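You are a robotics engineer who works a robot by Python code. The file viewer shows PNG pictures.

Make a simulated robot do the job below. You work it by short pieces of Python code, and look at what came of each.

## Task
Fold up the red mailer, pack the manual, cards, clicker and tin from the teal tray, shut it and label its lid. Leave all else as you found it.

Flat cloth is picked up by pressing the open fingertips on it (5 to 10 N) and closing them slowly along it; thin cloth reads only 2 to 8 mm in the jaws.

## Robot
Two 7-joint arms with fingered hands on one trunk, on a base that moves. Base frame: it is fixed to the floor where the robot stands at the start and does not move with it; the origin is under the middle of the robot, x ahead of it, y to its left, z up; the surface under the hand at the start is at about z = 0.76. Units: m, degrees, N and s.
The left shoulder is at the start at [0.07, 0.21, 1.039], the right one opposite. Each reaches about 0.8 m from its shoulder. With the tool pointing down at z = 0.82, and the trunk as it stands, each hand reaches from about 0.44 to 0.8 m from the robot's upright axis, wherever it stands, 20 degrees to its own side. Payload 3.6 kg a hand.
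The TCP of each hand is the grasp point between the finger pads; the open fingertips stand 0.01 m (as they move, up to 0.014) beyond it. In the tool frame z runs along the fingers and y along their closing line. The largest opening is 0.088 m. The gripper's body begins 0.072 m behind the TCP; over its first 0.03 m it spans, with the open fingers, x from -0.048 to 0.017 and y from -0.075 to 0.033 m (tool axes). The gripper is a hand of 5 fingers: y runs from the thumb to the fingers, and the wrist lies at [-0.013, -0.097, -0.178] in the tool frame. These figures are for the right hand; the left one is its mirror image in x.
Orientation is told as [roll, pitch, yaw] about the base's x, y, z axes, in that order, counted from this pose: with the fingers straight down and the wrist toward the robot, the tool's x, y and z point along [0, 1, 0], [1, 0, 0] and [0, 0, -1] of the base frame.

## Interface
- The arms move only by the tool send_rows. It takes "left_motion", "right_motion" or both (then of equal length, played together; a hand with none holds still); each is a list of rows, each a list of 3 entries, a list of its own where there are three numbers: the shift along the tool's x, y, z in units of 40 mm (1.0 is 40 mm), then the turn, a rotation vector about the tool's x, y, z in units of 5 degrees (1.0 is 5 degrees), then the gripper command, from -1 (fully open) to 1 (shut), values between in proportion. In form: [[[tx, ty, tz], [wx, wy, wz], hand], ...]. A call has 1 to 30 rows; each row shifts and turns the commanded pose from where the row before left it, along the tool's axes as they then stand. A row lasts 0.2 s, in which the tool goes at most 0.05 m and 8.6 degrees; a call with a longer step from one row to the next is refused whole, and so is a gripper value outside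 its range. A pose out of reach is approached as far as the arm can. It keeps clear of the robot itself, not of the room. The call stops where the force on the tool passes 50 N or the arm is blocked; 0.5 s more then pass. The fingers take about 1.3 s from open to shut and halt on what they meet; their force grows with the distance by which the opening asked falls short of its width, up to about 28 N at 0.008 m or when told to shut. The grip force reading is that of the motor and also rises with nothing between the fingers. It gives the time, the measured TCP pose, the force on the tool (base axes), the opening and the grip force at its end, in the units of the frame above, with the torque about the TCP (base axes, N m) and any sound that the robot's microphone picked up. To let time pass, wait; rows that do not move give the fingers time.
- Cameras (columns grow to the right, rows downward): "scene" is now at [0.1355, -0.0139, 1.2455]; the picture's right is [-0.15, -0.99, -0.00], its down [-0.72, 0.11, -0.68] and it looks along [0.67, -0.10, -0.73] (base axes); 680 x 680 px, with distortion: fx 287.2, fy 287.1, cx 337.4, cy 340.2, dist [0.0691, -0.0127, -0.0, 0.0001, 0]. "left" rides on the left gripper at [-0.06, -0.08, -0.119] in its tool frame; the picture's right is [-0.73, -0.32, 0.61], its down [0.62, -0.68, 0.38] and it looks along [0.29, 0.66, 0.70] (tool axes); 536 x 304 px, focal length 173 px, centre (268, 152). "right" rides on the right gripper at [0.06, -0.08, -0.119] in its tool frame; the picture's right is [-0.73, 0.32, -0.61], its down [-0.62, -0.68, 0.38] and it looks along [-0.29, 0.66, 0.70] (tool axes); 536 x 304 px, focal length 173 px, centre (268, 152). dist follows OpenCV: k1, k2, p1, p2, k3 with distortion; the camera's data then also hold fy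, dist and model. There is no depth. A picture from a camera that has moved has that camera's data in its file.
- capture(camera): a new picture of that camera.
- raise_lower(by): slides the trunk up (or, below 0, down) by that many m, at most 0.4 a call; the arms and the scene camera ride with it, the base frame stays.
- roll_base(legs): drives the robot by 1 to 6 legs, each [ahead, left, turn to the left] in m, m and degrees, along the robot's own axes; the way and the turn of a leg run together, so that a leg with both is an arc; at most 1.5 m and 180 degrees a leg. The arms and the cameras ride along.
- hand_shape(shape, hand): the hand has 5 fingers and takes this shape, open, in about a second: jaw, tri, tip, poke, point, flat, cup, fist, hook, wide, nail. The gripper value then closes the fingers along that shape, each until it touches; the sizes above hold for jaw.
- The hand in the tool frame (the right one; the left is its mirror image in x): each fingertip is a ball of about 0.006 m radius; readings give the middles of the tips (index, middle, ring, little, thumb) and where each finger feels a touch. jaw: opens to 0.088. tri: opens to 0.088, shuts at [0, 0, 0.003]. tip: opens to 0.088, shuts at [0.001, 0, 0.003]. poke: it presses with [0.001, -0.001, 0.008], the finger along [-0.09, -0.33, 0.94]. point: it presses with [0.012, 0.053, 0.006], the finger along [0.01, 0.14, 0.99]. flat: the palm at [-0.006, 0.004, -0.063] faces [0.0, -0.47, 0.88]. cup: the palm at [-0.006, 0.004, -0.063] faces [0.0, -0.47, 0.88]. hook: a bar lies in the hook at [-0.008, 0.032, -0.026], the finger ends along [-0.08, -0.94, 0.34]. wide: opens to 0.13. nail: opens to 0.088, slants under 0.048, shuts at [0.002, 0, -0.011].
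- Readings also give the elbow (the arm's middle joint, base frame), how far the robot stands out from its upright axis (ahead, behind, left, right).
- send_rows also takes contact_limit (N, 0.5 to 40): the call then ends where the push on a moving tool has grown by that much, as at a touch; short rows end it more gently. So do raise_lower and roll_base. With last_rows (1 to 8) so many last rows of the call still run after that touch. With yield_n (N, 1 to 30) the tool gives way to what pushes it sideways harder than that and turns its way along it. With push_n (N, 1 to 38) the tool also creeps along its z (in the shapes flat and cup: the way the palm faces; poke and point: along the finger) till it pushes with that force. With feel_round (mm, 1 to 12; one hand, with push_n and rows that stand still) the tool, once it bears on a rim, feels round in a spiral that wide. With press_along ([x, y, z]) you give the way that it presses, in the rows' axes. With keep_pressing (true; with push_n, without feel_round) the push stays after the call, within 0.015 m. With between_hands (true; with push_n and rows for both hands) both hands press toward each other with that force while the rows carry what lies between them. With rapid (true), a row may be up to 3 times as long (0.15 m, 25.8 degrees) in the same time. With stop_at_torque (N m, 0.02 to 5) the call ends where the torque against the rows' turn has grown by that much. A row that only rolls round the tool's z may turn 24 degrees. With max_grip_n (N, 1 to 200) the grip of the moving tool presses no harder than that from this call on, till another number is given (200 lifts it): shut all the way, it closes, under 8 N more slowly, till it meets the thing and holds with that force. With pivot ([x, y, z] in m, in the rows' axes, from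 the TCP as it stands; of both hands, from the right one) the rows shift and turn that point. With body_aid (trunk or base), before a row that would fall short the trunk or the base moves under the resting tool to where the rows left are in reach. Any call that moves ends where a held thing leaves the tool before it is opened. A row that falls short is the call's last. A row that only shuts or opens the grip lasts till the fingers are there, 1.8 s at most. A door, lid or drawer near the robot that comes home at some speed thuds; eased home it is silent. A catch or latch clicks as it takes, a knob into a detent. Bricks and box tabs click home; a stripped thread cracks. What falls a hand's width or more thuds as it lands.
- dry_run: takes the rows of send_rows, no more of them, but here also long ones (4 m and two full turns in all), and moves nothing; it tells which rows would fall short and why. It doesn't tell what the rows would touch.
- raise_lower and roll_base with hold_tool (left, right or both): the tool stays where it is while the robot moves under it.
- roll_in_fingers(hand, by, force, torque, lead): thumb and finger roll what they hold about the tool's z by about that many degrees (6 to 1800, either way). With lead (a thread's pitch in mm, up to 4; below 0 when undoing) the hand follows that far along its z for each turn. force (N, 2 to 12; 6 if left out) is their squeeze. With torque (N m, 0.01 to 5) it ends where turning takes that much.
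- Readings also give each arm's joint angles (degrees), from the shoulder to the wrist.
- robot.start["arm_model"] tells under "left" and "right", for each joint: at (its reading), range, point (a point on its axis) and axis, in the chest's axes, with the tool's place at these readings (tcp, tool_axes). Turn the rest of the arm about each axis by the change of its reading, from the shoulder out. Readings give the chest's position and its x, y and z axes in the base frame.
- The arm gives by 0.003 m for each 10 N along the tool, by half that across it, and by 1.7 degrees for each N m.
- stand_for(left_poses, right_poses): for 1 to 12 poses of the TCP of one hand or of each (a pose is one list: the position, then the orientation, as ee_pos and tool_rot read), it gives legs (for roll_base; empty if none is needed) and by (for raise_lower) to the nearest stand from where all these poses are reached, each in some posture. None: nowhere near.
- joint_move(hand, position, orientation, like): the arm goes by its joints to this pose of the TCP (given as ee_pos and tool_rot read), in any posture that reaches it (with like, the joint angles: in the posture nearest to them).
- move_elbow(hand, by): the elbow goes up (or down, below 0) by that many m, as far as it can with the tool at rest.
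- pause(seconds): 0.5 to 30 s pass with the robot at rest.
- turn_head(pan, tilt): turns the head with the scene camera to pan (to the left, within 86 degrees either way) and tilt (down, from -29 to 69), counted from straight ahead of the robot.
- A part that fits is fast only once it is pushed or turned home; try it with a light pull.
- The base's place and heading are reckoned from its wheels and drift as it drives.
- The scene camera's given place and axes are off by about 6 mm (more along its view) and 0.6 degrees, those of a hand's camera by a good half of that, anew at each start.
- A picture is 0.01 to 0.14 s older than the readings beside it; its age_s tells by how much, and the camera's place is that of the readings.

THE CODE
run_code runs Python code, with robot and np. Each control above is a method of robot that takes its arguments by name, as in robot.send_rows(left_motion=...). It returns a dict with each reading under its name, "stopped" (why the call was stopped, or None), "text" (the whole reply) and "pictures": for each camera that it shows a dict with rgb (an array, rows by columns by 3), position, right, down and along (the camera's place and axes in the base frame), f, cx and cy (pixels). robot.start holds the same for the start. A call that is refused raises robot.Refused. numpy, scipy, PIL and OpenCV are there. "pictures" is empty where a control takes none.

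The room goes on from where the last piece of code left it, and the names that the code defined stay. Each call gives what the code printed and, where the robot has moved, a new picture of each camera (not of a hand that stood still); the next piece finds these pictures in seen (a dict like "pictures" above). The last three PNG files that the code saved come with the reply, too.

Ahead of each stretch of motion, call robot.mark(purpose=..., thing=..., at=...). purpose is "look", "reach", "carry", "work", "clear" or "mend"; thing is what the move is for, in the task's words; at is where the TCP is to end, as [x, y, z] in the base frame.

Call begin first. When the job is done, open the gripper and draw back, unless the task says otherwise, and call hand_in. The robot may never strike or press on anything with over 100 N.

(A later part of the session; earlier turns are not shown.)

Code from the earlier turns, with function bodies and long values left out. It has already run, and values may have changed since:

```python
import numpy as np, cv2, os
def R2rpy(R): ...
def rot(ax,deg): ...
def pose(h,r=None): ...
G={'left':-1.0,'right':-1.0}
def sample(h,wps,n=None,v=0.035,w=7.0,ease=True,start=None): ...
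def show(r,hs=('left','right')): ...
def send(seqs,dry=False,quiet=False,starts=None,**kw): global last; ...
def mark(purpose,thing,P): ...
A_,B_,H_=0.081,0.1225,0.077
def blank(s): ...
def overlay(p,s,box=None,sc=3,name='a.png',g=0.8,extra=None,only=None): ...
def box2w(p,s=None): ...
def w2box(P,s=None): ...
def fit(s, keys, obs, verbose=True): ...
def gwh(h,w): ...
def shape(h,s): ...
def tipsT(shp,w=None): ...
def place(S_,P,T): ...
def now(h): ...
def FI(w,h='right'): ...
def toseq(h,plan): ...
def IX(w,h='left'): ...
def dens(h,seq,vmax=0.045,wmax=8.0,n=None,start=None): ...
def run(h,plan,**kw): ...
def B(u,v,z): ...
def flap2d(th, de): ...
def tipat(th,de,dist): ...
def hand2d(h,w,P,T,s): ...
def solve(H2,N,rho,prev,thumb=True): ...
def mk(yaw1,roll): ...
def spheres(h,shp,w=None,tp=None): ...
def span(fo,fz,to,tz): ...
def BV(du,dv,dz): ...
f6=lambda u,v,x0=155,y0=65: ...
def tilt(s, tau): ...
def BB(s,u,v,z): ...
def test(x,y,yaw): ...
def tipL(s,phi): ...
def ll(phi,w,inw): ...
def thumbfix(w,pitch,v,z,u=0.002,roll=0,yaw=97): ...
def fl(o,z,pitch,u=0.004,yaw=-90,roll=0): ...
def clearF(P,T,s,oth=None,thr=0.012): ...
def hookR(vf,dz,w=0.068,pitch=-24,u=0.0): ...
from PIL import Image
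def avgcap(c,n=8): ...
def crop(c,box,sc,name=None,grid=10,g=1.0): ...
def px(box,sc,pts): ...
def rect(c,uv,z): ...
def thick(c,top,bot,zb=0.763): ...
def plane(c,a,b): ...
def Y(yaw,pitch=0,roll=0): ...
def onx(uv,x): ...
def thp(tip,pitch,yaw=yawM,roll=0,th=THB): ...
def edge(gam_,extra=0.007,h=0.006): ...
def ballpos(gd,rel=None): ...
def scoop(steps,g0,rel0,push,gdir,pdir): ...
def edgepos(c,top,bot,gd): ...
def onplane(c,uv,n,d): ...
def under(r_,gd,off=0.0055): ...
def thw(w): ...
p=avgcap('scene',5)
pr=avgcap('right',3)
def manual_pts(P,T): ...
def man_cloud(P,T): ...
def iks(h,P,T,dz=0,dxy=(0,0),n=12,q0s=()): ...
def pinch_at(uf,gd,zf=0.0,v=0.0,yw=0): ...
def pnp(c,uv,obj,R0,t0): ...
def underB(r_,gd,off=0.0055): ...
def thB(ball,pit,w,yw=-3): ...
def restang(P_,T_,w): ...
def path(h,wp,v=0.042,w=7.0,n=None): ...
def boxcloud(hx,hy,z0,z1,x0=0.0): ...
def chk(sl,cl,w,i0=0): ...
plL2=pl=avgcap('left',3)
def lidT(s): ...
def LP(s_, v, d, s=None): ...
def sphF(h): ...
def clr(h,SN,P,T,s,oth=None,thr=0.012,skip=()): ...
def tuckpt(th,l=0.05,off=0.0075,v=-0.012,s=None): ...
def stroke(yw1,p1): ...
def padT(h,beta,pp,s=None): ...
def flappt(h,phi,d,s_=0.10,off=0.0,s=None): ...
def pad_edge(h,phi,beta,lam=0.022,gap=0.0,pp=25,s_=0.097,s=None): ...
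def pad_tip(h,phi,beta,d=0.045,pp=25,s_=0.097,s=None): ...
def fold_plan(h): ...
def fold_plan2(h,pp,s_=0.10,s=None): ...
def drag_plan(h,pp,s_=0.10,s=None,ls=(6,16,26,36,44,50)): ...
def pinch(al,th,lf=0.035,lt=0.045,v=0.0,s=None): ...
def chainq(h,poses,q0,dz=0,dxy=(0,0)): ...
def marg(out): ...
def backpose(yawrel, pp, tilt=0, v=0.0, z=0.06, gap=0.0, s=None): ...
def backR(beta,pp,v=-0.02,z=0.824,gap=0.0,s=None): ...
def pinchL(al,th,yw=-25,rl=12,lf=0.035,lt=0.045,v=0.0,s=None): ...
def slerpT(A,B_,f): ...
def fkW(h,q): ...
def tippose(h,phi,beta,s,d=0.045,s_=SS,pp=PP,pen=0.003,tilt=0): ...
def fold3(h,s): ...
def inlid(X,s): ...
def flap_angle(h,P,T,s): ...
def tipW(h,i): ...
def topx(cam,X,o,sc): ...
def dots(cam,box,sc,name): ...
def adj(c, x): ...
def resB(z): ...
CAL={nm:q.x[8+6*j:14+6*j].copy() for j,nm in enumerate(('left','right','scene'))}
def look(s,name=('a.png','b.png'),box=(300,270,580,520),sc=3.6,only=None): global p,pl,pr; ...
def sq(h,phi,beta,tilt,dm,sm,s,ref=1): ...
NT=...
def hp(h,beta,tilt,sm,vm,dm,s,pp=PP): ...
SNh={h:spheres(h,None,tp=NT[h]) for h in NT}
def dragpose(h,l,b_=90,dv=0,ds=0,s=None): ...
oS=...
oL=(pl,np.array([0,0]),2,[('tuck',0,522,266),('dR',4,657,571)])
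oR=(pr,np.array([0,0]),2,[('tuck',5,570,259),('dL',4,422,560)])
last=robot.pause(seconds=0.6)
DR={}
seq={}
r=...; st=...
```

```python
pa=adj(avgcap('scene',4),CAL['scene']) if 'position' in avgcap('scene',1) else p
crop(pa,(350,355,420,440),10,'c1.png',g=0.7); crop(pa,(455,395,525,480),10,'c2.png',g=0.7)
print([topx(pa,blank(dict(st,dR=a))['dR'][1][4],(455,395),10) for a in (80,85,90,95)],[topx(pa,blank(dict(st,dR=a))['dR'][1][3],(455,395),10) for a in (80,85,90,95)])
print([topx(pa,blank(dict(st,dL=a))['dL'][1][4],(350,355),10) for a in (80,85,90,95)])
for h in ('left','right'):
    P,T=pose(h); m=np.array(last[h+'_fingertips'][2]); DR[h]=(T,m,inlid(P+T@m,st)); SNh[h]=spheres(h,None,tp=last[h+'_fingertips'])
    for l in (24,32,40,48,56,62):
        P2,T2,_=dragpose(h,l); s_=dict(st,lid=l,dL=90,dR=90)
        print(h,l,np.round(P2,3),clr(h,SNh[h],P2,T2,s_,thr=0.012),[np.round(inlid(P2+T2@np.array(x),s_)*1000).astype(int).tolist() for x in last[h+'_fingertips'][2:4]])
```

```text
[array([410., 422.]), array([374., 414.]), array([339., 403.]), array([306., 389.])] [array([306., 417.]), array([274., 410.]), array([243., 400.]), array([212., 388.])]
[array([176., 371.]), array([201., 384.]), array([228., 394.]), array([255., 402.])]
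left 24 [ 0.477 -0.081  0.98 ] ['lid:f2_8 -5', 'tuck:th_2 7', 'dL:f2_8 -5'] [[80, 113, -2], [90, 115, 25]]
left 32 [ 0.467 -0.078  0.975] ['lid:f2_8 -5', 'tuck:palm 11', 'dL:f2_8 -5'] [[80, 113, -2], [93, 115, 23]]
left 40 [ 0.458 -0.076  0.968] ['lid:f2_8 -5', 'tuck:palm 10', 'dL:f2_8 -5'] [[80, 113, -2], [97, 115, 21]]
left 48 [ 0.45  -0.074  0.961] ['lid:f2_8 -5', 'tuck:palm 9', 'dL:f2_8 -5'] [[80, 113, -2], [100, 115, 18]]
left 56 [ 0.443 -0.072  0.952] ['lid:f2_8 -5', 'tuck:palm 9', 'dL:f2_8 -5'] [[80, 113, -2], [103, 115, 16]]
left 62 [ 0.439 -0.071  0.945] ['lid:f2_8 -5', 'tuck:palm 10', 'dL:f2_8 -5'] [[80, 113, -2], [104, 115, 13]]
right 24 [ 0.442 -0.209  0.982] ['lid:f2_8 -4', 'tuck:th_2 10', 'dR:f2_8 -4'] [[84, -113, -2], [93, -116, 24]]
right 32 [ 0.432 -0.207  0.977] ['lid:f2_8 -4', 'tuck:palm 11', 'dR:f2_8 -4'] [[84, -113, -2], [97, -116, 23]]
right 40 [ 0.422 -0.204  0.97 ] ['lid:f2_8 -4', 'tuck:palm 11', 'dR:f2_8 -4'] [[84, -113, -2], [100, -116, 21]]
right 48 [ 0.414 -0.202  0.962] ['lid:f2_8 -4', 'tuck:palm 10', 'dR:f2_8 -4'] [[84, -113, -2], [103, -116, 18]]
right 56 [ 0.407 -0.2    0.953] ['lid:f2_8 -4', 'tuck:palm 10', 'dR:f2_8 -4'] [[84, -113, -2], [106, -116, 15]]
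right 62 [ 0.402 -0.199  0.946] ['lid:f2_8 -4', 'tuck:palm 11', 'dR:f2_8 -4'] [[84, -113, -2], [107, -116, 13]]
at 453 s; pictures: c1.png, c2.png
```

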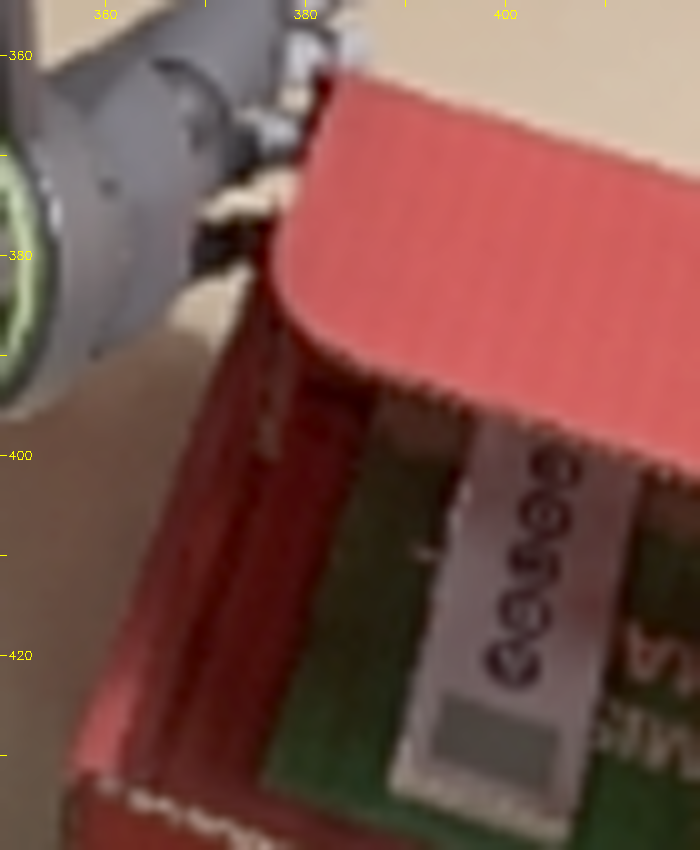

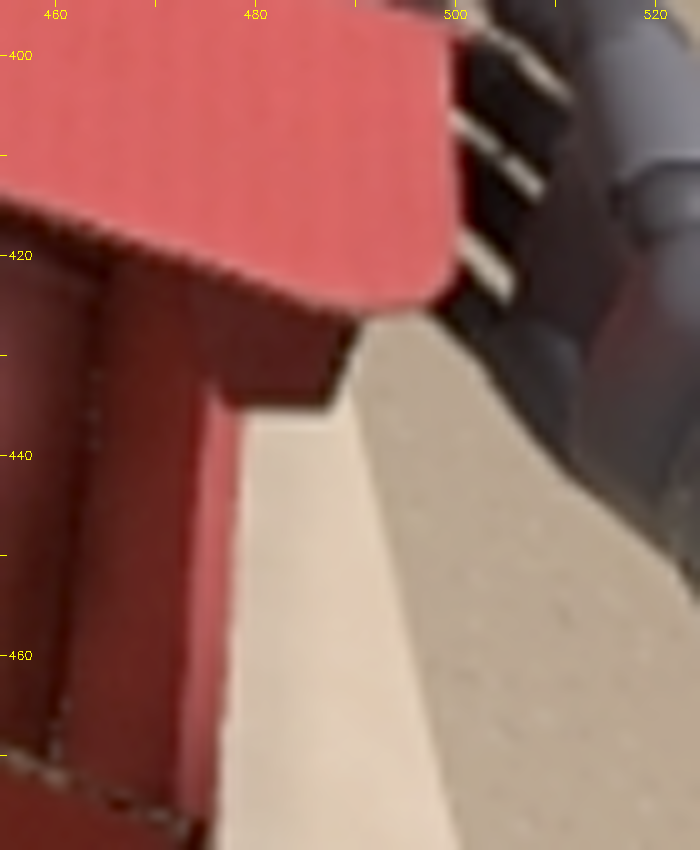

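```python
seq={h:path(h,[dragpose(h,l,ds=-0.001) for l in (32,40,48,56)],n=12) for h in DR}
for h in seq: seq[h]+=[seq[h][-1]]*3
r=send(seq,dry=True)
if 'every row' in r['text']:
    mark('work','mailer lid',seq['left'][-1][0])
    r=send(seq)
    st=dict(st,lid=56,b=90,dL=91,dR=91); look(st)
    for h in ('left','right'):
        P,T=pose(h); print(h,[np.round(inlid(P+T@np.array(x),st)*1000).astype(int).tolist() for x in last[h+'_fingertips']])
```

```text
every row is in reach
left fingertips at the last pose, as now bent (base frame): [[0.548, -0.238, 0.915], [0.543, -0.241, 0.894], [0.526, -0.239, 0.884], [0.498, -0.235, 0.883], [0.533, -0.229, 0.957]]
right fingertips at the last pose, as now bent (base frame): [[0.518, -0.459, 0.915], [0.515, -0.456, 0.894], [0.497, -0.453, 0.884], [0.469, -0.451, 0.883], [0.502, -0.465, 0.956]]
L pos [ 0.4433 -0.0715  0.9527] rpy [-78.5  35.3  12.5] F [3.4 7.2 2.4] M [ 0.56 -0.41  0.09] w 0.0806 gf 0.1 q [ 17  26 -52 113  22 -40 123]
R pos [ 0.4072 -0.1985  0.9528] rpy [ 78.3  35.6 -40.5] F [ 0.  -5.9  1.5] M [-0.59 -0.11 -0.04] w 0.0002 gf 0.1 q [-30  45  -6 131  18 -28 133]
   > left_mean force: [1.08, 7.74, 2.39]
   > left_touch: [-, -, [0.0311, 0.0822, -0.0199], [0.0461, 0.0626, -0.0279], -]
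   > right_mean force: [0.48, -6.58, 2.43]
   > right_touch: [-, -, [-0.0305, 0.0811, -0.0191], [-0.0463, 0.0626, -0.0279], -]
   > left joints allow a turn about the tool's z of: [160.0, -160.0]
   > right joints allow a turn about the tool's z of: [160.0, -360.0]
left [[80, 117, -41], [73, 115, -22], [82, 112, -2], [103, 116, 15], [118, 123, -66]]
right [[83, -114, -39], [74, -113, -20], [85, -110, -2], [105, -114, 16], [119, -121, -64]]
at 457 s; pictures: scene, right, left, a.png, b.png
```

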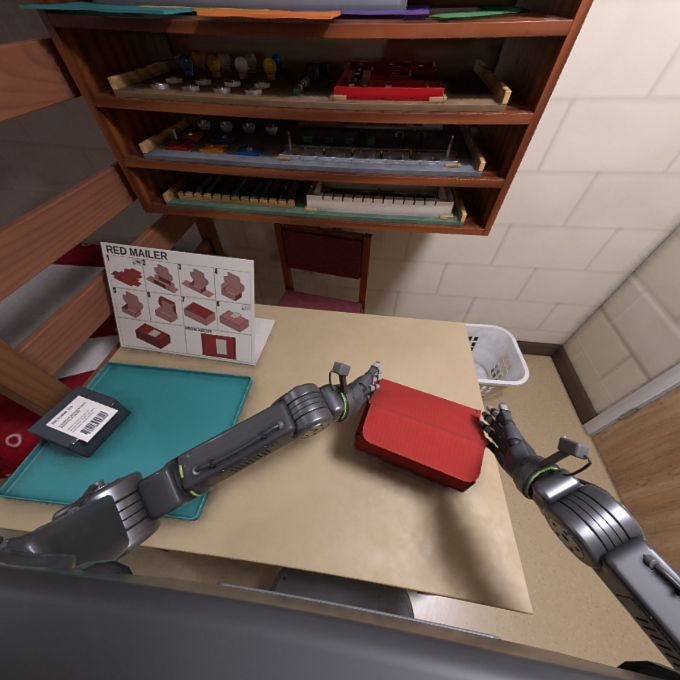

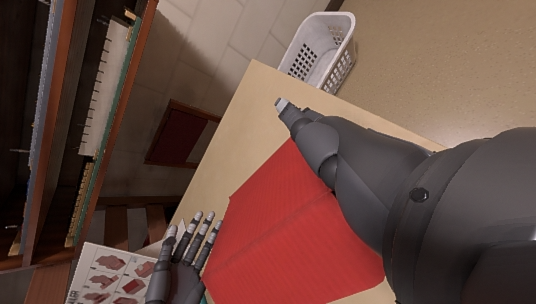

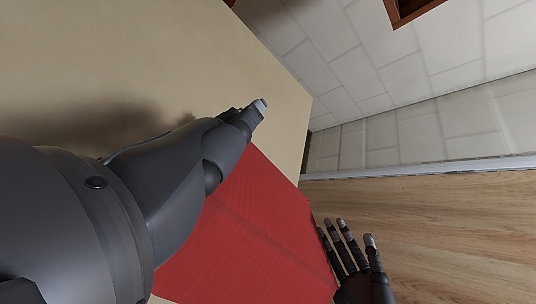

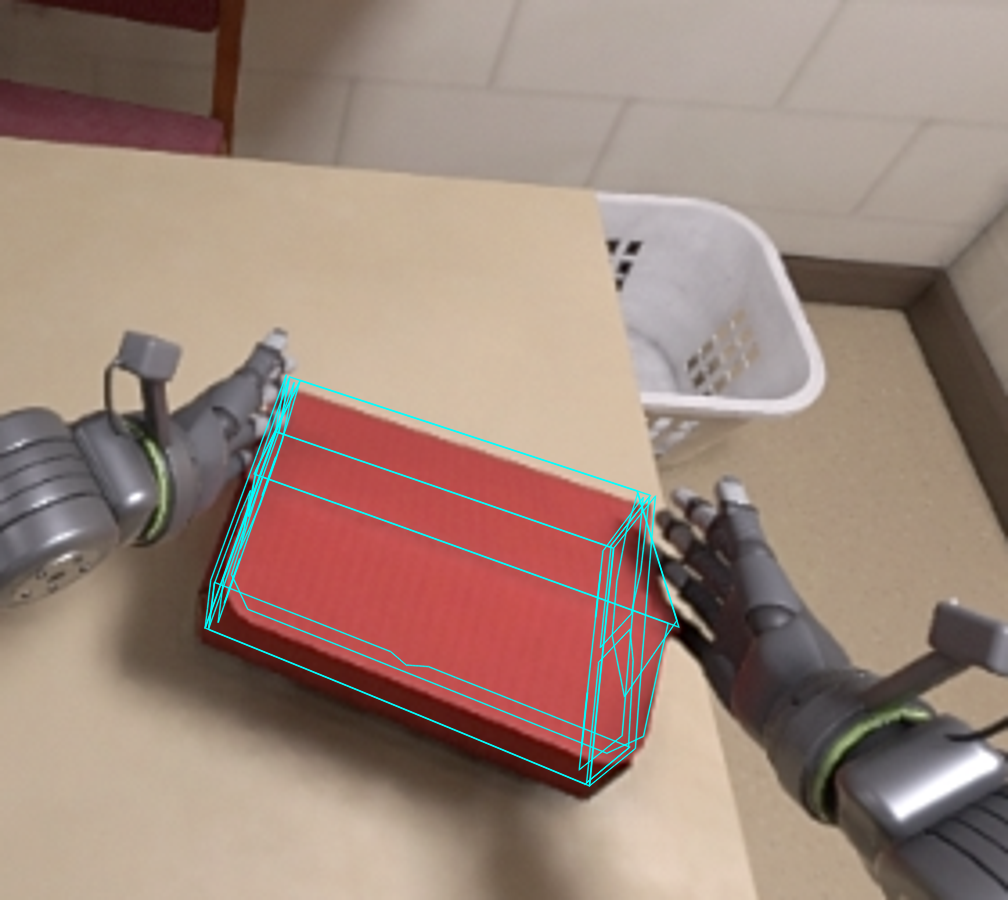

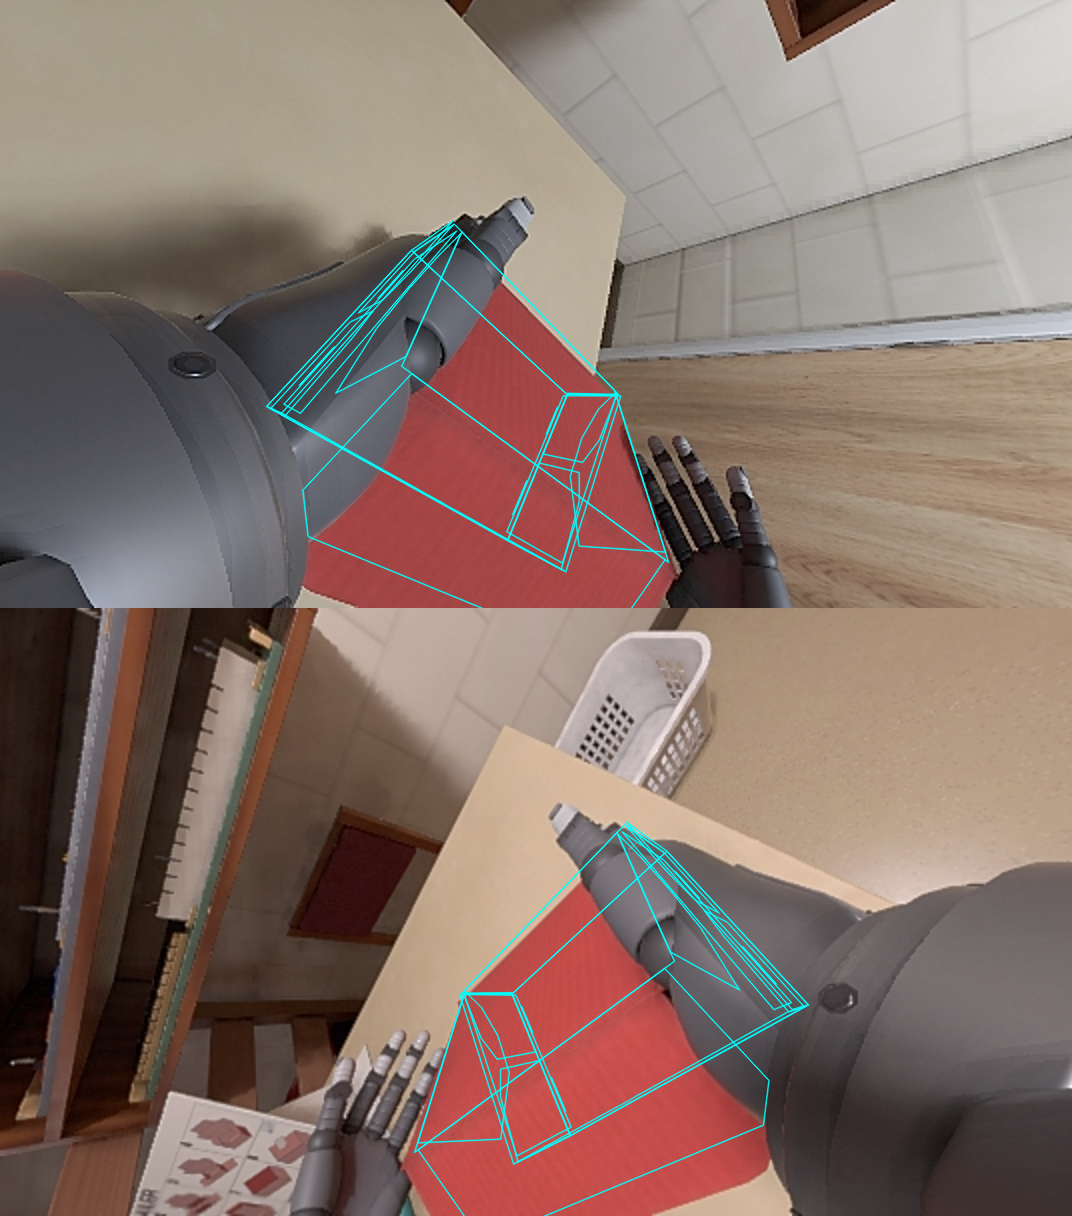

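```python
st=dict(st,x=0.4405,y=-0.140,lid=57)
for h in ('left','right'):
    P,T=pose(h); m=np.array(last[h+'_fingertips'][2]); DR[h]=(T,m,inlid(P+T@m,st))
seq={}
for h in DR:
    a=path(h,[dragpose(h,l) for l in (63,69)],n=5)
    b=sample(h,[dragpose(h,68,dv=0.004),dragpose(h,65,dv=0.012),dragpose(h,55,dv=0.035)],n=7,start=a[-1][:2])
    seq[h]=a+b
r=send(seq,dry=True)
if 'every row' in r['text']:
    mark('work','mailer lid',seq['left'][4][0])
    r=send(seq)
    st=dict(st,lid=48,b=89,dL=88,dR=88); look(st)
```

```text
every row is in reach
left fingertips at the last pose, as now bent (base frame): [[0.554, -0.203, 0.916], [0.549, -0.206, 0.896], [0.532, -0.204, 0.885], [0.505, -0.199, 0.883], [0.539, -0.194, 0.958]]
right fingertips at the last pose, as now bent (base frame): [[0.516, -0.494, 0.916], [0.512, -0.491, 0.895], [0.494, -0.486, 0.886], [0.467, -0.487, 0.884], [0.499, -0.5, 0.958]]
L pos [ 0.453  -0.0415  0.9531] rpy [-79.7  36.1  11.3] F [0.  0.1 0.3] M [-0.04  0.03  0.  ] w 0.0806 gf 0.0 q [ 19  32 -52 113  29 -36 122]
R pos [ 0.3992 -0.2305  0.9542] rpy [ 79.3  36.5 -39.7] F [-0.2 -0.5  0.7] M [0.01 0.03 0.  ] w 0.0002 gf 0.1 q [-36  51   0 129  24 -22 134]
   > left joints allow a turn about the tool's z of: [150.0, -150.0]
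   > right joints allow a turn about the tool's z of: [160.0, -150.0]
at 460 s; pictures: scene, right, left, a.png, b.png
```

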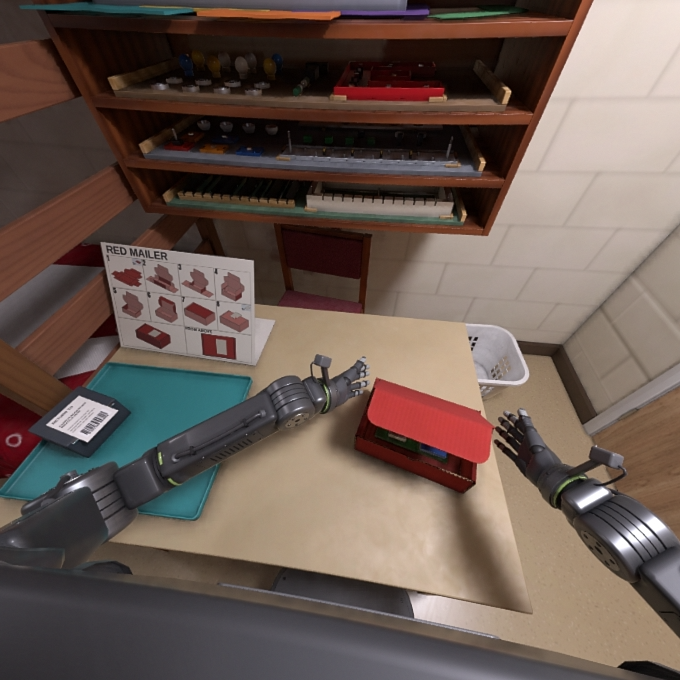

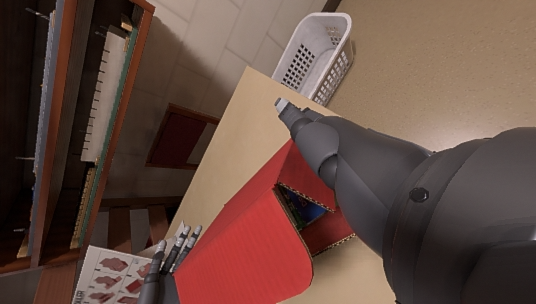

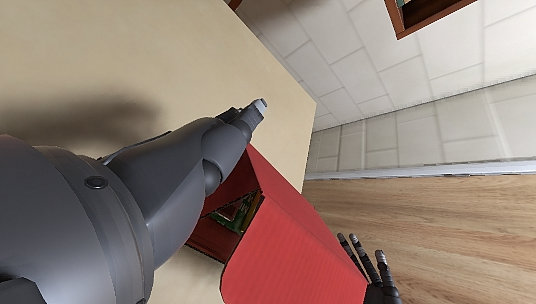

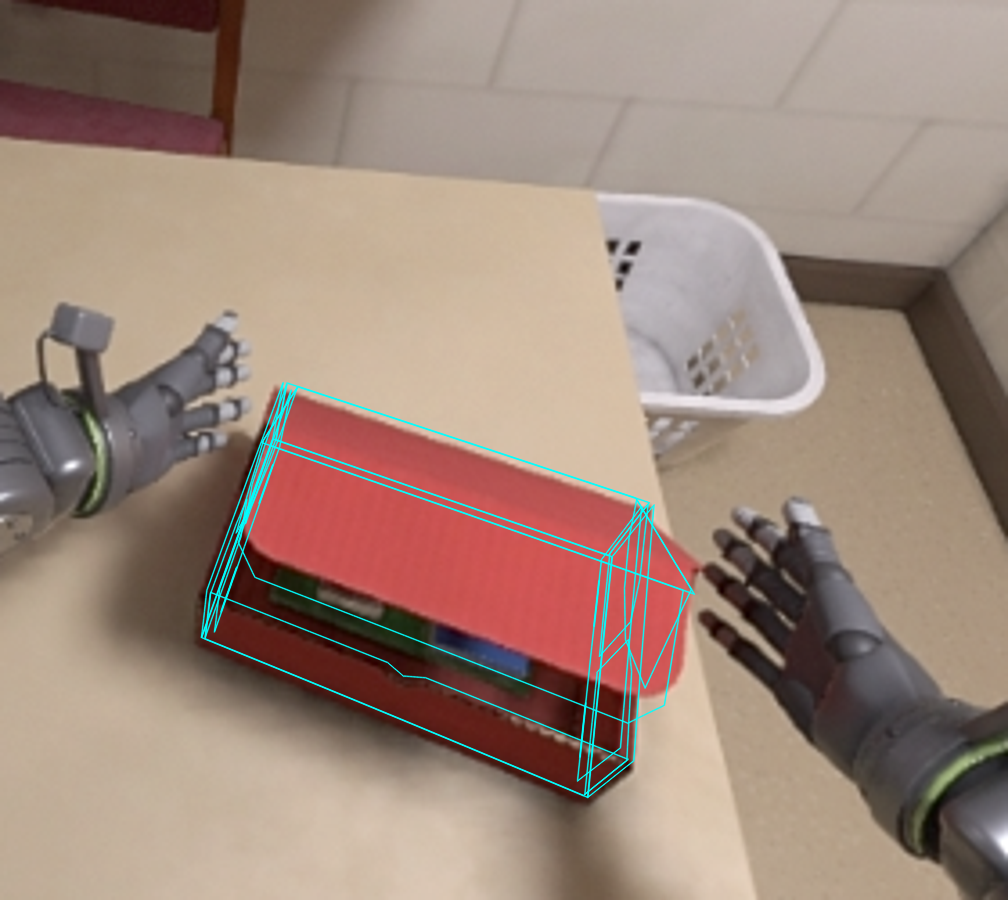

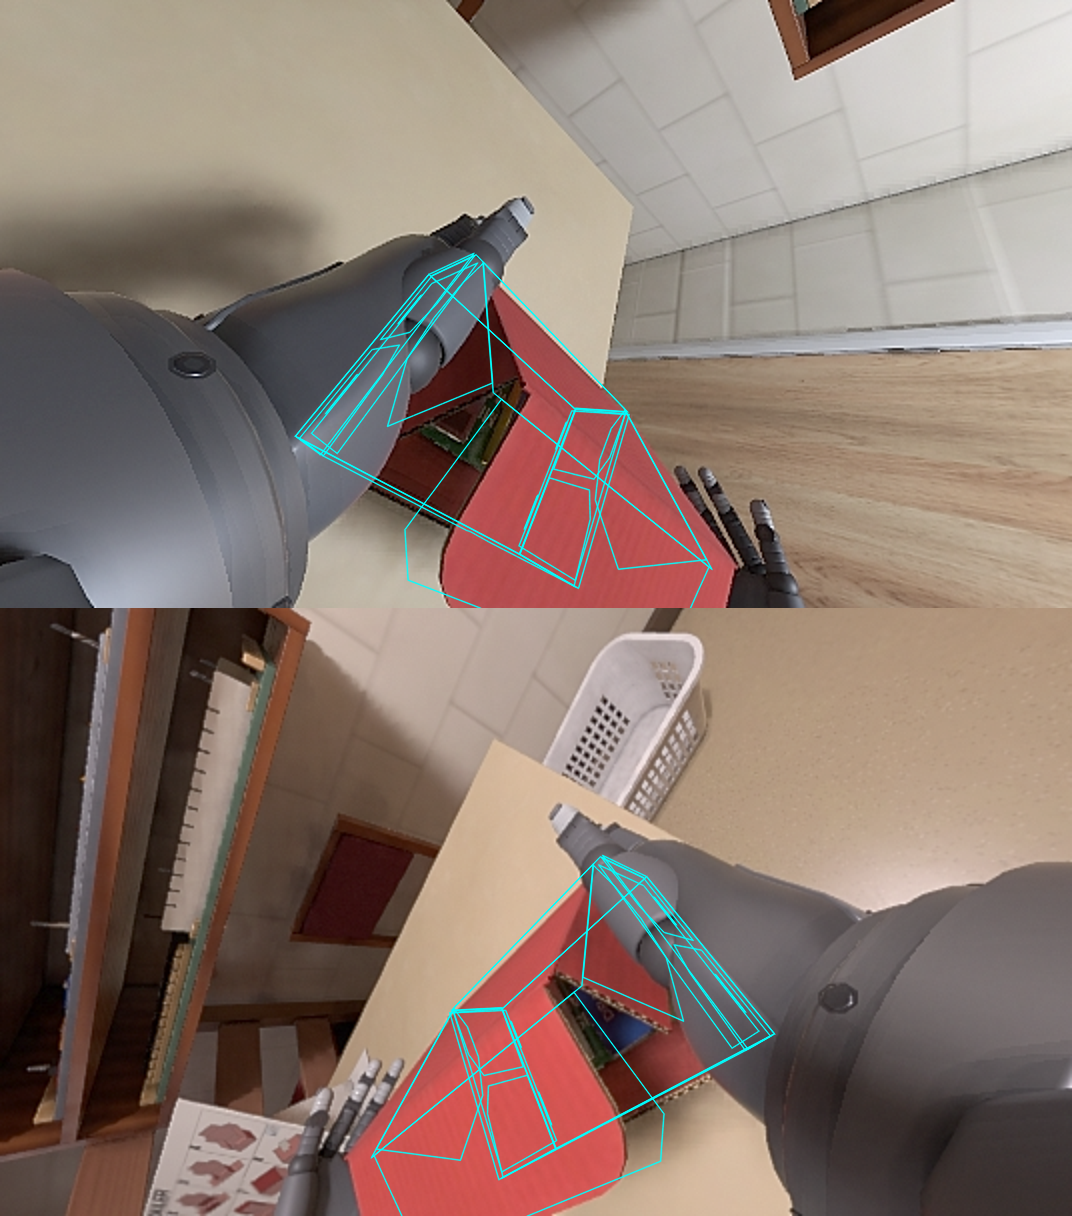

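```python
oS=(p,np.array([300,270]),3.6,[('tuck',5,702,568),('base',0,201,641),('base',1,586,802),('f',5,632,766)])
oL=(pl,np.array([0,0]),2,[('tuck',0,526,388),('tuck',5,735,572)])
oR=(pr,np.array([0,0]),2,[('tuck',5,547,378),('tuck',0,346,551),('dR',4,671,422)])
st=fit(dict(st,lid=42,b=89,dL=88,dR=88),['x','y','yaw','lid'],[oS,oL,oR])
overlay(p,st,(300,270,580,520),3.6,'a.png'); Image.fromarray(np.vstack([overlay(pl,st,None,2,None),overlay(pr,st,None,2,None)])).save('b.png')
```

```text
{'x': 0.4313, 'y': -0.1368, 'yaw': -14.325, 'b': 89, 'f': 90, 'efR': 90, 'ebR': 90, 'ebL': 90, 'efL': 90, 'lid': 40.7016, 'sR': 90, 'iR': 180, 'sL': 90, 'iL': 180, 'tuck': 60, 'dL': 88, 'dR': 88} res [-2.6  0.2 -1.6  2.7 -0.4  3.  -2.   2.8  0.4  0.3 -2.2 -3.2 -0.3 -1.6
  2.9 -2.   1.   0.5]
at 460 s; pictures: a.png, b.png
```

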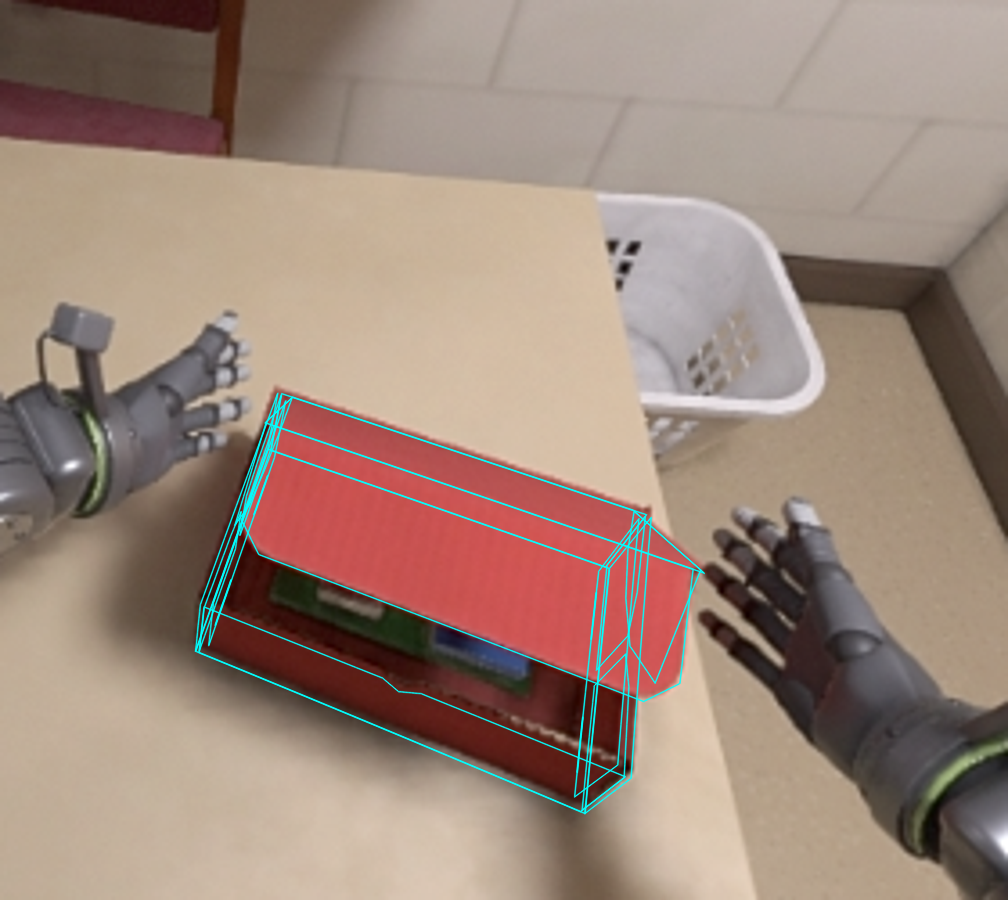

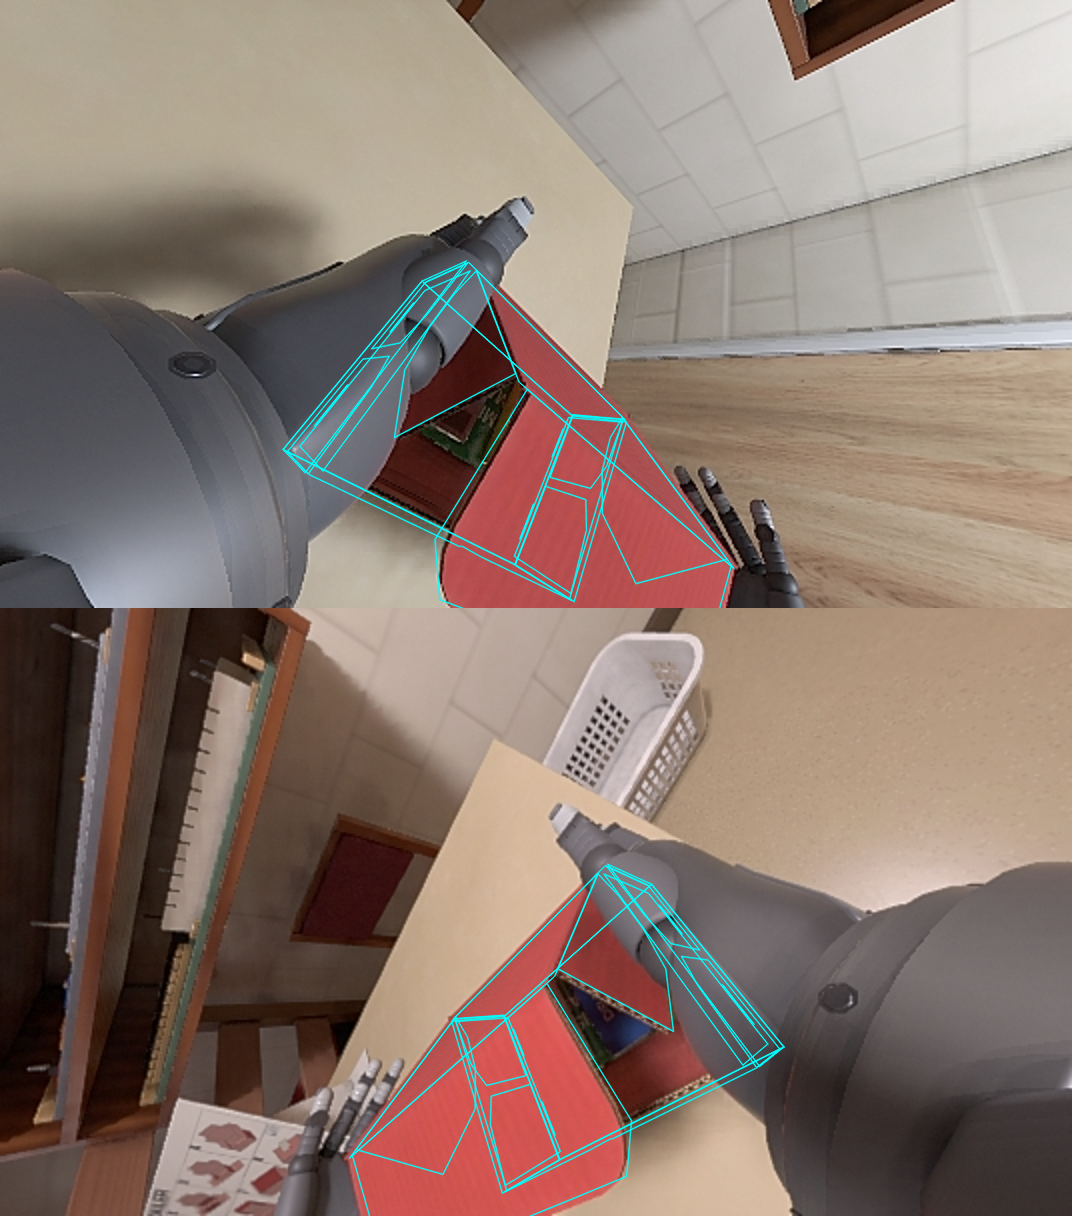

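```python
oS=(p,np.array([300,270]),3.6,[('tuck',5,702,568),('base',0,201,641),('base',1,586,802),('f',5,632,766),('sL',2,277,388),('sR',2,651,509)]*2)
st=fit(dict(st,lid=42,b=89,dL=88,dR=88),['x','y','yaw','lid','b'],[oS,oL,oR])
def backR(beta,pp,v=0.012,z=0.812,gap=0.0,s=None):
    s=s or st; T_,hh,n=padT('right',beta,pp,s)
    tips=NT['right'][:4]@T_.T; u=rot([0,0,1],s['yaw'])@np.array([1.,0,0]); lead=((tips-tips[1])@u).min()
    return box2w([A_+0.0013+0.0055+gap-lead,v,z],s)-tips[1],T_,np.round([w2box(box2w([A_+0.0068+gap-lead,v,z],s)-tips[1]+t,s) for t in tips],3).tolist()
SNh={h:spheres(h,None,tp=NT[h]) for h in NT}
for be,pp in ((88,55),(92,55),(85,62),(92,45)):
    P,T,k=backR(be,pp); print(be,pp,np.round(P,3),np.round(R2rpy(T)),k,clr('right',SNh['right'],P,T,st,thr=0.008))
    print('    ',iks('right',P,T,0,(0,0),3,q0s=[[50,50,-70,80,110,-60,30],[30,50,-50,80,110,-60,30]])[:2])
def fork(al,th,yw=-28,rl=14,lt=0.045,lf=0.035,v=0.0,s=None,thT=None,w=None):
    s=s or st; sa=dict(s,lid=90-al-(s['b']-90),tuck=th)
    T=pinch(al if thT is None else thT[0],th if thT is None else thT[1],lf,lt,v,dict(s,b=90))[1]@rot([0,0,1],-yw)@rot([0,1,0],-rl)
    c=tuckpt(th,lt,0.0073,v,sa)
    if w is None:
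        for w in np.arange(0.088,0.02,-0.0005):
            tp=tipsT('jaw',w)*[-1,1,1]; P=c-T@tp[4]
            if max(inlid(P+T@x,sa)[2] for x in tp[:4])>-0.0073: break
    tp=tipsT('jaw',w)*[-1,1,1]; P=c-T@tp[4]
    return P,T,w,sa
for yw,rl in ((-28,14),(-25,6),(-30,22)):
    P,T,w,sa=fork(43,109,yw,rl); print(yw,rl,np.round(P,3),np.round(R2rpy(T)),w,[np.round(inlid(P+T@x,sa)*1000).astype(int).tolist() for x in tipsT('jaw',w)*[-1,1,1]])
```

```text
{'x': 0.4368, 'y': -0.1387, 'yaw': -14.1894, 'b': 95.576, 'f': 90, 'efR': 90, 'ebR': 90, 'ebL': 90, 'efL': 90, 'lid': 33.0156, 'sR': 90, 'iR': 180, 'sL': 90, 'iL': 180, 'tuck': 60, 'dL': 88, 'dR': 88} res [-1.9  0.1 -0.6  0.6  0.2  0.2 -1.4 -0.2  0.8 -0.4  0.2 -0.1 -1.9  0.1
 -0.6  0.6  0.2  0.2 -1.4 -0.2  0.8 -0.4  0.2 -0.1  1.7  1.8 -0.8 -2.2
 -1.  -1.5  1.9 -0.9  1.6  2. ]
88 55 [ 0.461 -0.159  0.867] [49. 41. 21.] [[0.092, 0.022, 0.831], [0.095, 0.012, 0.812], [0.092, -0.006, 0.808], [0.088, -0.034, 0.815]] ['b:f3_8 5']
     [(17, [51, 43, -73, 73, 107, -64, 24], [0.26, -0.4, 1.12]), (11, [43, 41, -59, 73, 97, -70, 26], [0.25, -0.39, 1.09])]
92 55 [ 0.459 -0.163  0.867] [49. 41. 25.] [[0.088, 0.022, 0.831], [0.092, 0.012, 0.812], [0.09, -0.007, 0.808], [0.088, -0.035, 0.815]] ['b:f3_8 5']
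     [(25, [67, 43, -100, 71, 126, -56, 14], [0.29, -0.4, 1.16]), (14, [51, 42, -74, 71, 107, -67, 20], [0.26, -0.4, 1.12])]
85 62 [ 0.465 -0.149  0.87 ] [42. 45. 13.] [[0.095, 0.025, 0.829], [0.098, 0.012, 0.812], [0.093, -0.007, 0.81], [0.088, -0.033, 0.82]] ['b:f3_8 5']
     [(26, [66, 43, -96, 76, 113, -55, 33], [0.29, -0.4, 1.16]), (17, [54, 43, -77, 76, 100, -64, 36], [0.27, -0.4, 1.13])]
92 45 [ 0.457 -0.172  0.862] [59. 34. 31.] [[0.089, 0.018, 0.832], [0.092, 0.012, 0.812], [0.09, -0.006, 0.805], [0.088, -0.034, 0.807]] ['b:f3_8 4']
     [(15, [48, 43, -71, 65, 118, -66, 6], [0.25, -0.4, 1.11]), (13, [46, 42, -68, 65, 116, -68, 7], [0.25, -0.4, 1.1])]
-28 14 [ 0.396 -0.145  0.919] [ -5. -17. -44.] 0.05649999999999997 [[123, -37, -7], [117, -25, -11], [113, -12, -16], [116, 1, -28], [149, 0, 45]]
-25 6 [ 0.396 -0.143  0.919] [  2. -18. -41.] 0.054999999999999966 [[122, -33, -7], [118, -20, -12], [116, -7, -17], [122, 5, -29], [149, 0, 45]]
-30 22 [ 0.396 -0.146  0.919] [-12. -17. -46.] 0.05749999999999997 [[124, -39, -7], [116, -28, -10], [110, -16, -15], [111, -2, -27], [149, 0, 45]]
at 460 s; pictures: none, as the robot has not moved
```

```python
st=dict(st,b=94,lid=35)
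YW,RL,VT=-28,16,-0.005
Pe,Te,w0,sa=fork(47,111,YW,RL,v=VT); print('end1',np.round(Pe,3),np.round(R2rpy(Te)),w0)
ph1=[fork(al,th,YW,RL,v=VT,thT=(47,111),w=w0) for al,th in ((51,58),(50,70),(49,85),(48,100),(47,111))]
ph2=[fork(al,111,YW,RL,v=VT,w=w0) for al in (41,35,29,25,21)]
PB,TB,_=backR(92,55,v=0.022,z=0.809,gap=0.002)
oth=(place(SNh['right'][0],PB,TB),SNh['right'][1])
for P,T,w,sa in ph1+ph2:
    print(np.round(P,3),np.round(R2rpy(T)),clr('left',spheres('left','jaw',w),P,T,sa,oth=oth,thr=0.008))
o=chainq('left',[x[:2] for x in ph1+ph2],[50,12,-76,91,30,-50,40]); print(marg(o),[np.round(x[0]).astype(int).tolist() for x in o[::3]])
Pl,Tl=pose('left'); Pr,Tr=pose('right')
hov=ph1[0][0]+[0,0,0.028]
wpL=[(Pl+[-0.012,0.005,0.04],slerpT(Tl,Te,0.25),-1),(np.array([0.405,-0.085,1.012]),slerpT(Tl,Te,0.7),-1),(hov,Te,-1)]
def rtip(u,v,z,f): T=slerpT(Tr,TB,f); return box2w([u,v,z],st)-T@NT['right'][1],T,-1
wpR=[rtip(0.085,-0.145,0.895,0.2),rtip(0.135,-0.085,0.875,0.6),rtip(0.125,0.005,0.835,0.95),(PB,TB,-1)]
n=max(len(path('left',wpL)),len(path('right',wpR)))
sL=path('left',wpL,n=n); sR=path('right',wpR,n=n); print(n)
for i in range(n):
    print(i,clr('left',SNh['left'],sL[i][0],sL[i][1],st,oth=(place(SNh['right'][0],*sR[i][:2]),SNh['right'][1]),thr=0.015),clr('right',SNh['right'],sR[i][0],sR[i][1],st,thr=0.015))
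print(clr('left',spheres('left','jaw',0.088),hov,Te,st,thr=0.03))
r=send({'left':sL,'right':sR},dry=True)
o=chainq('right',[x[:2] for x in sR],last['right_joint angles']); print([np.round(x[0]).astype(int).tolist() for x in o[::3]],np.round(o[-1][0]),marg(o))
o=chainq('left',[x[:2] for x in sL]+[x[:2] for x in ph1+ph2],last['left_joint angles']); print([np.round(x[0]).astype(int).tolist() for x in o[::3]],np.round(o[-1][0]),marg(o))
```

```text
end1 [ 0.403 -0.151  0.926] [ -8. -15. -43.] 0.055499999999999966
[ 0.393 -0.149  0.973] [ -8. -15. -43.] ['tuck:th_10 -0']
[ 0.391 -0.148  0.96 ] [ -8. -15. -43.] ['lid:f0_8 6', 'tuck:th_10 0']
[ 0.393 -0.149  0.947] [ -8. -15. -43.] ['lid:f0_8 1', 'tuck:th_10 -0']
[ 0.398 -0.15   0.934] [ -8. -15. -43.] ['lid:f0_8 -0', 'tuck:th_10 0']
[ 0.403 -0.151  0.926] [ -8. -15. -43.] ['lid:f0_8 0', 'tuck:th_10 0']
[ 0.395 -0.149  0.915] [ -5. -20. -44.] ['lid:f0_8 0', 'tuck:th_10 -0']
[ 0.388 -0.147  0.903] [ -2. -25. -45.] ['lid:f0_8 0', 'tuck:th_10 0']
[ 0.382 -0.146  0.89 ] [  2. -30. -47.] ['lid:f0_8 0', 'tuck:th_10 0']
[ 0.379 -0.145  0.881] [  5. -33. -48.] ['lid:f0_8 0', 'tuck:th_10 0']
[ 0.376 -0.144  0.871] [  7. -37. -50.] ['f:th_10 6', 'lid:f0_8 0', 'tuck:th_10 -0']
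(17, np.float64(0.0)) [[45, 14, -76, 114, 18, -64, 50], [42, 15, -78, 109, 14, -58, 49], [33, 17, -80, 109, -8, -49, 52], [20, 17, -78, 103, -39, -37, 61]]
17
0 [] []
1 [] []
2 [] []
3 [] []
4 [] []
5 [] []
6 [] []
7 [] []
8 [] []
9 [] []
10 [] []
11 [] []
12 [] []
13 [] []
14 [] []
15 ['HAND f1_8-cam 30'] []
16 ['HAND f2_8-cam 21'] ['b:f3_8 5', 'lid:f0_8 11']
['tuck:th_10 29']
every row is in reach
left fingertips at the last pose, as now bent (base frame): [[0.5, -0.407, 1.043], [0.518, -0.398, 1.037], [0.52, -0.377, 1.031], [0.518, -0.35, 1.039], [0.456, -0.402, 1.055]]
right fingertips at the last pose, as now bent (base frame): [[0.585, -0.322, 0.827], [0.587, -0.332, 0.808], [0.584, -0.353, 0.804], [0.575, -0.379, 0.811], [0.581, -0.324, 0.871]]
[[-34, 56, -2, 127, 27, -19, 133], [-16, 70, -15, 114, 90, -17, 75], [3, 60, -21, 101, 100, -43, 52], [20, 52, -29, 87, 98, -62, 39], [34, 43, -38, 75, 93, -75, 30], [40, 35, -48, 68, 90, -79, 22]] [ 39.  35. -48.  69.  89. -79.  22.] (1, np.float64(0.0))
[[21, 33, -53, 113, 30, -36, 120], [31, 38, -58, 119, 32, -41, 109], [39, 39, -65, 122, 32, -45, 97], [47, 34, -71, 124, 29, -52, 86], [54, 27, -79, 123, 26, -58, 75], [60, 17, -86, 118, 23, -63, 65], [57, 16, -89, 113, 17, -59, 64], [54, 16, -91, 107, 14, -53, 64], [40, 18, -93, 107, -23, -49, 71]] [ 34.  18. -94. 103. -41. -46.  77.] (18, np.float64(0.0))
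at 460 s; pictures: scene
```

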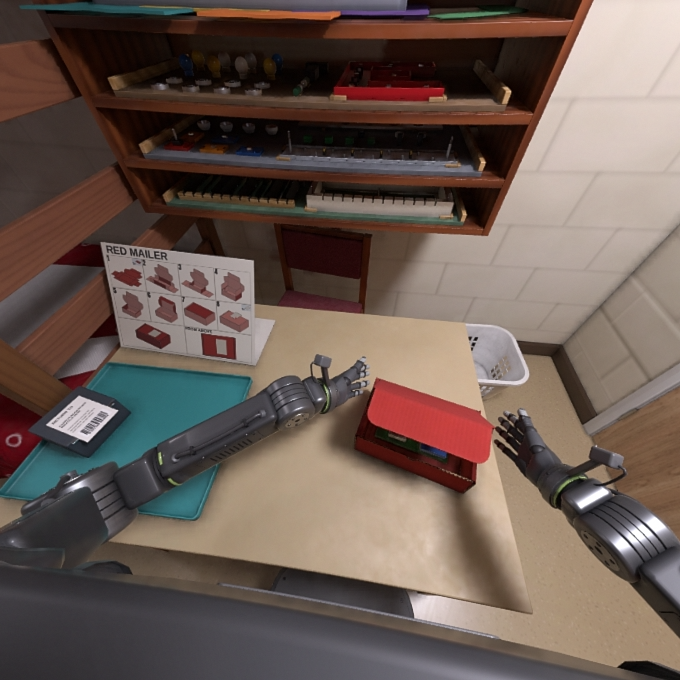

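```python
n=max(len(path('left',wpL)),len(path('right',wpR[:2])))
seq={'left':path('left',wpL,n=n),'right':path('right',wpR[:2],n=n)}
mark('reach','lid tuck',hov)
r=send(seq)
if not r['stopped']:
    shape('left','jaw'); G['left']=-1
    g0=gwh('left',w0)
    wl=[(ph1[0][0]+[0,0,0.006],Te,g0)]
    n=max(len(path('left',wl)),len(path('right',wpR[2:],v=0.025)))
    seq={'left':path('left',wl,n=n),'right':path('right',wpR[2:],v=0.025,n=n)}
    r=send(seq,dry=True)
    if 'every row' in r['text']:
        mark('reach','back of the mailer',PB)
        r=send(seq)
look(st)
print(last['left_fingertips'],[np.round(w2box(tipW('right',i),st),4).tolist() for i in range(4)])
```

```text
L pos [ 0.393  -0.1482  1.0013] rpy [ -8.  -14.6 -43.2] F [ 0.1  1.1 -0.6] M [-0.01 -0.02  0.  ] w 0.0806 gf 0.1 q [ 61  16 -86 118  22 -64  64]
R pos [ 0.476  -0.2359  0.9263] rpy [60.8 35.9 -1. ] F [ 0.2 -0.2  0.9] M [-0.01  0.01  0.02] w 0.0002 gf 0.2 q [ 17  53 -27  90  98 -60  41]
   > left joints allow a turn about the tool's z of: [50.0, -20.0]
   > right joints allow a turn about the tool's z of: [80.0, -70.0]
left jaw [[-0.0057, 0.0514, 0.0023], [0.0091, 0.052, 0.0039], [0.0242, 0.0559, -0.0017], [0.0369, 0.0485, -0.0161], [-0.0082, -0.0442, 0.0031]] 0.084 None
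every row is in reach
left fingertips at the last pose, as now bent (base frame): [[0.481, -0.392, 0.99], [0.491, -0.382, 0.987], [0.502, -0.371, 0.991], [0.502, -0.353, 1.001], [0.406, -0.34, 0.965]]
right fingertips at the last pose, as now bent (base frame): [[0.584, -0.321, 0.828], [0.586, -0.331, 0.809], [0.582, -0.351, 0.805], [0.574, -0.377, 0.811], [0.58, -0.322, 0.872]]
L pos [ 0.3922 -0.148   0.9792] rpy [ -8.  -14.6 -43.2] F [0.6 0.3 0.4] M [-0.01  0.01  0.  ] w 0.0559 gf 0.0 q [ 58  16 -88 116  19 -62  64]
R pos [ 0.4626 -0.152   0.8648] rpy [49.1 40.8 24.8] F [0.4 0.  0.5] M [ 0.04 -0.03  0.05] w 0.0002 gf 0.0 q [ 44  39 -61  71  98 -72  23]
   > left joints allow a turn about the tool's z of: [50.0, -20.0]
   > right joints allow a turn about the tool's z of: [70.0, -40.0]
[[-0.006, 0.034, 0.0025], [0.0085, 0.034, 0.0036], [0.0232, 0.0337, -0.0001], [0.0364, 0.0357, -0.0114], [-0.0004, -0.0344, 0.0027]] [[0.0921, 0.0333, 0.8285], [0.0956, 0.0237, 0.8092], [0.094, 0.0032, 0.8062], [0.0885, -0.0238, 0.8117]]
at 468 s; pictures: scene, right, left, a.png, b.png
```

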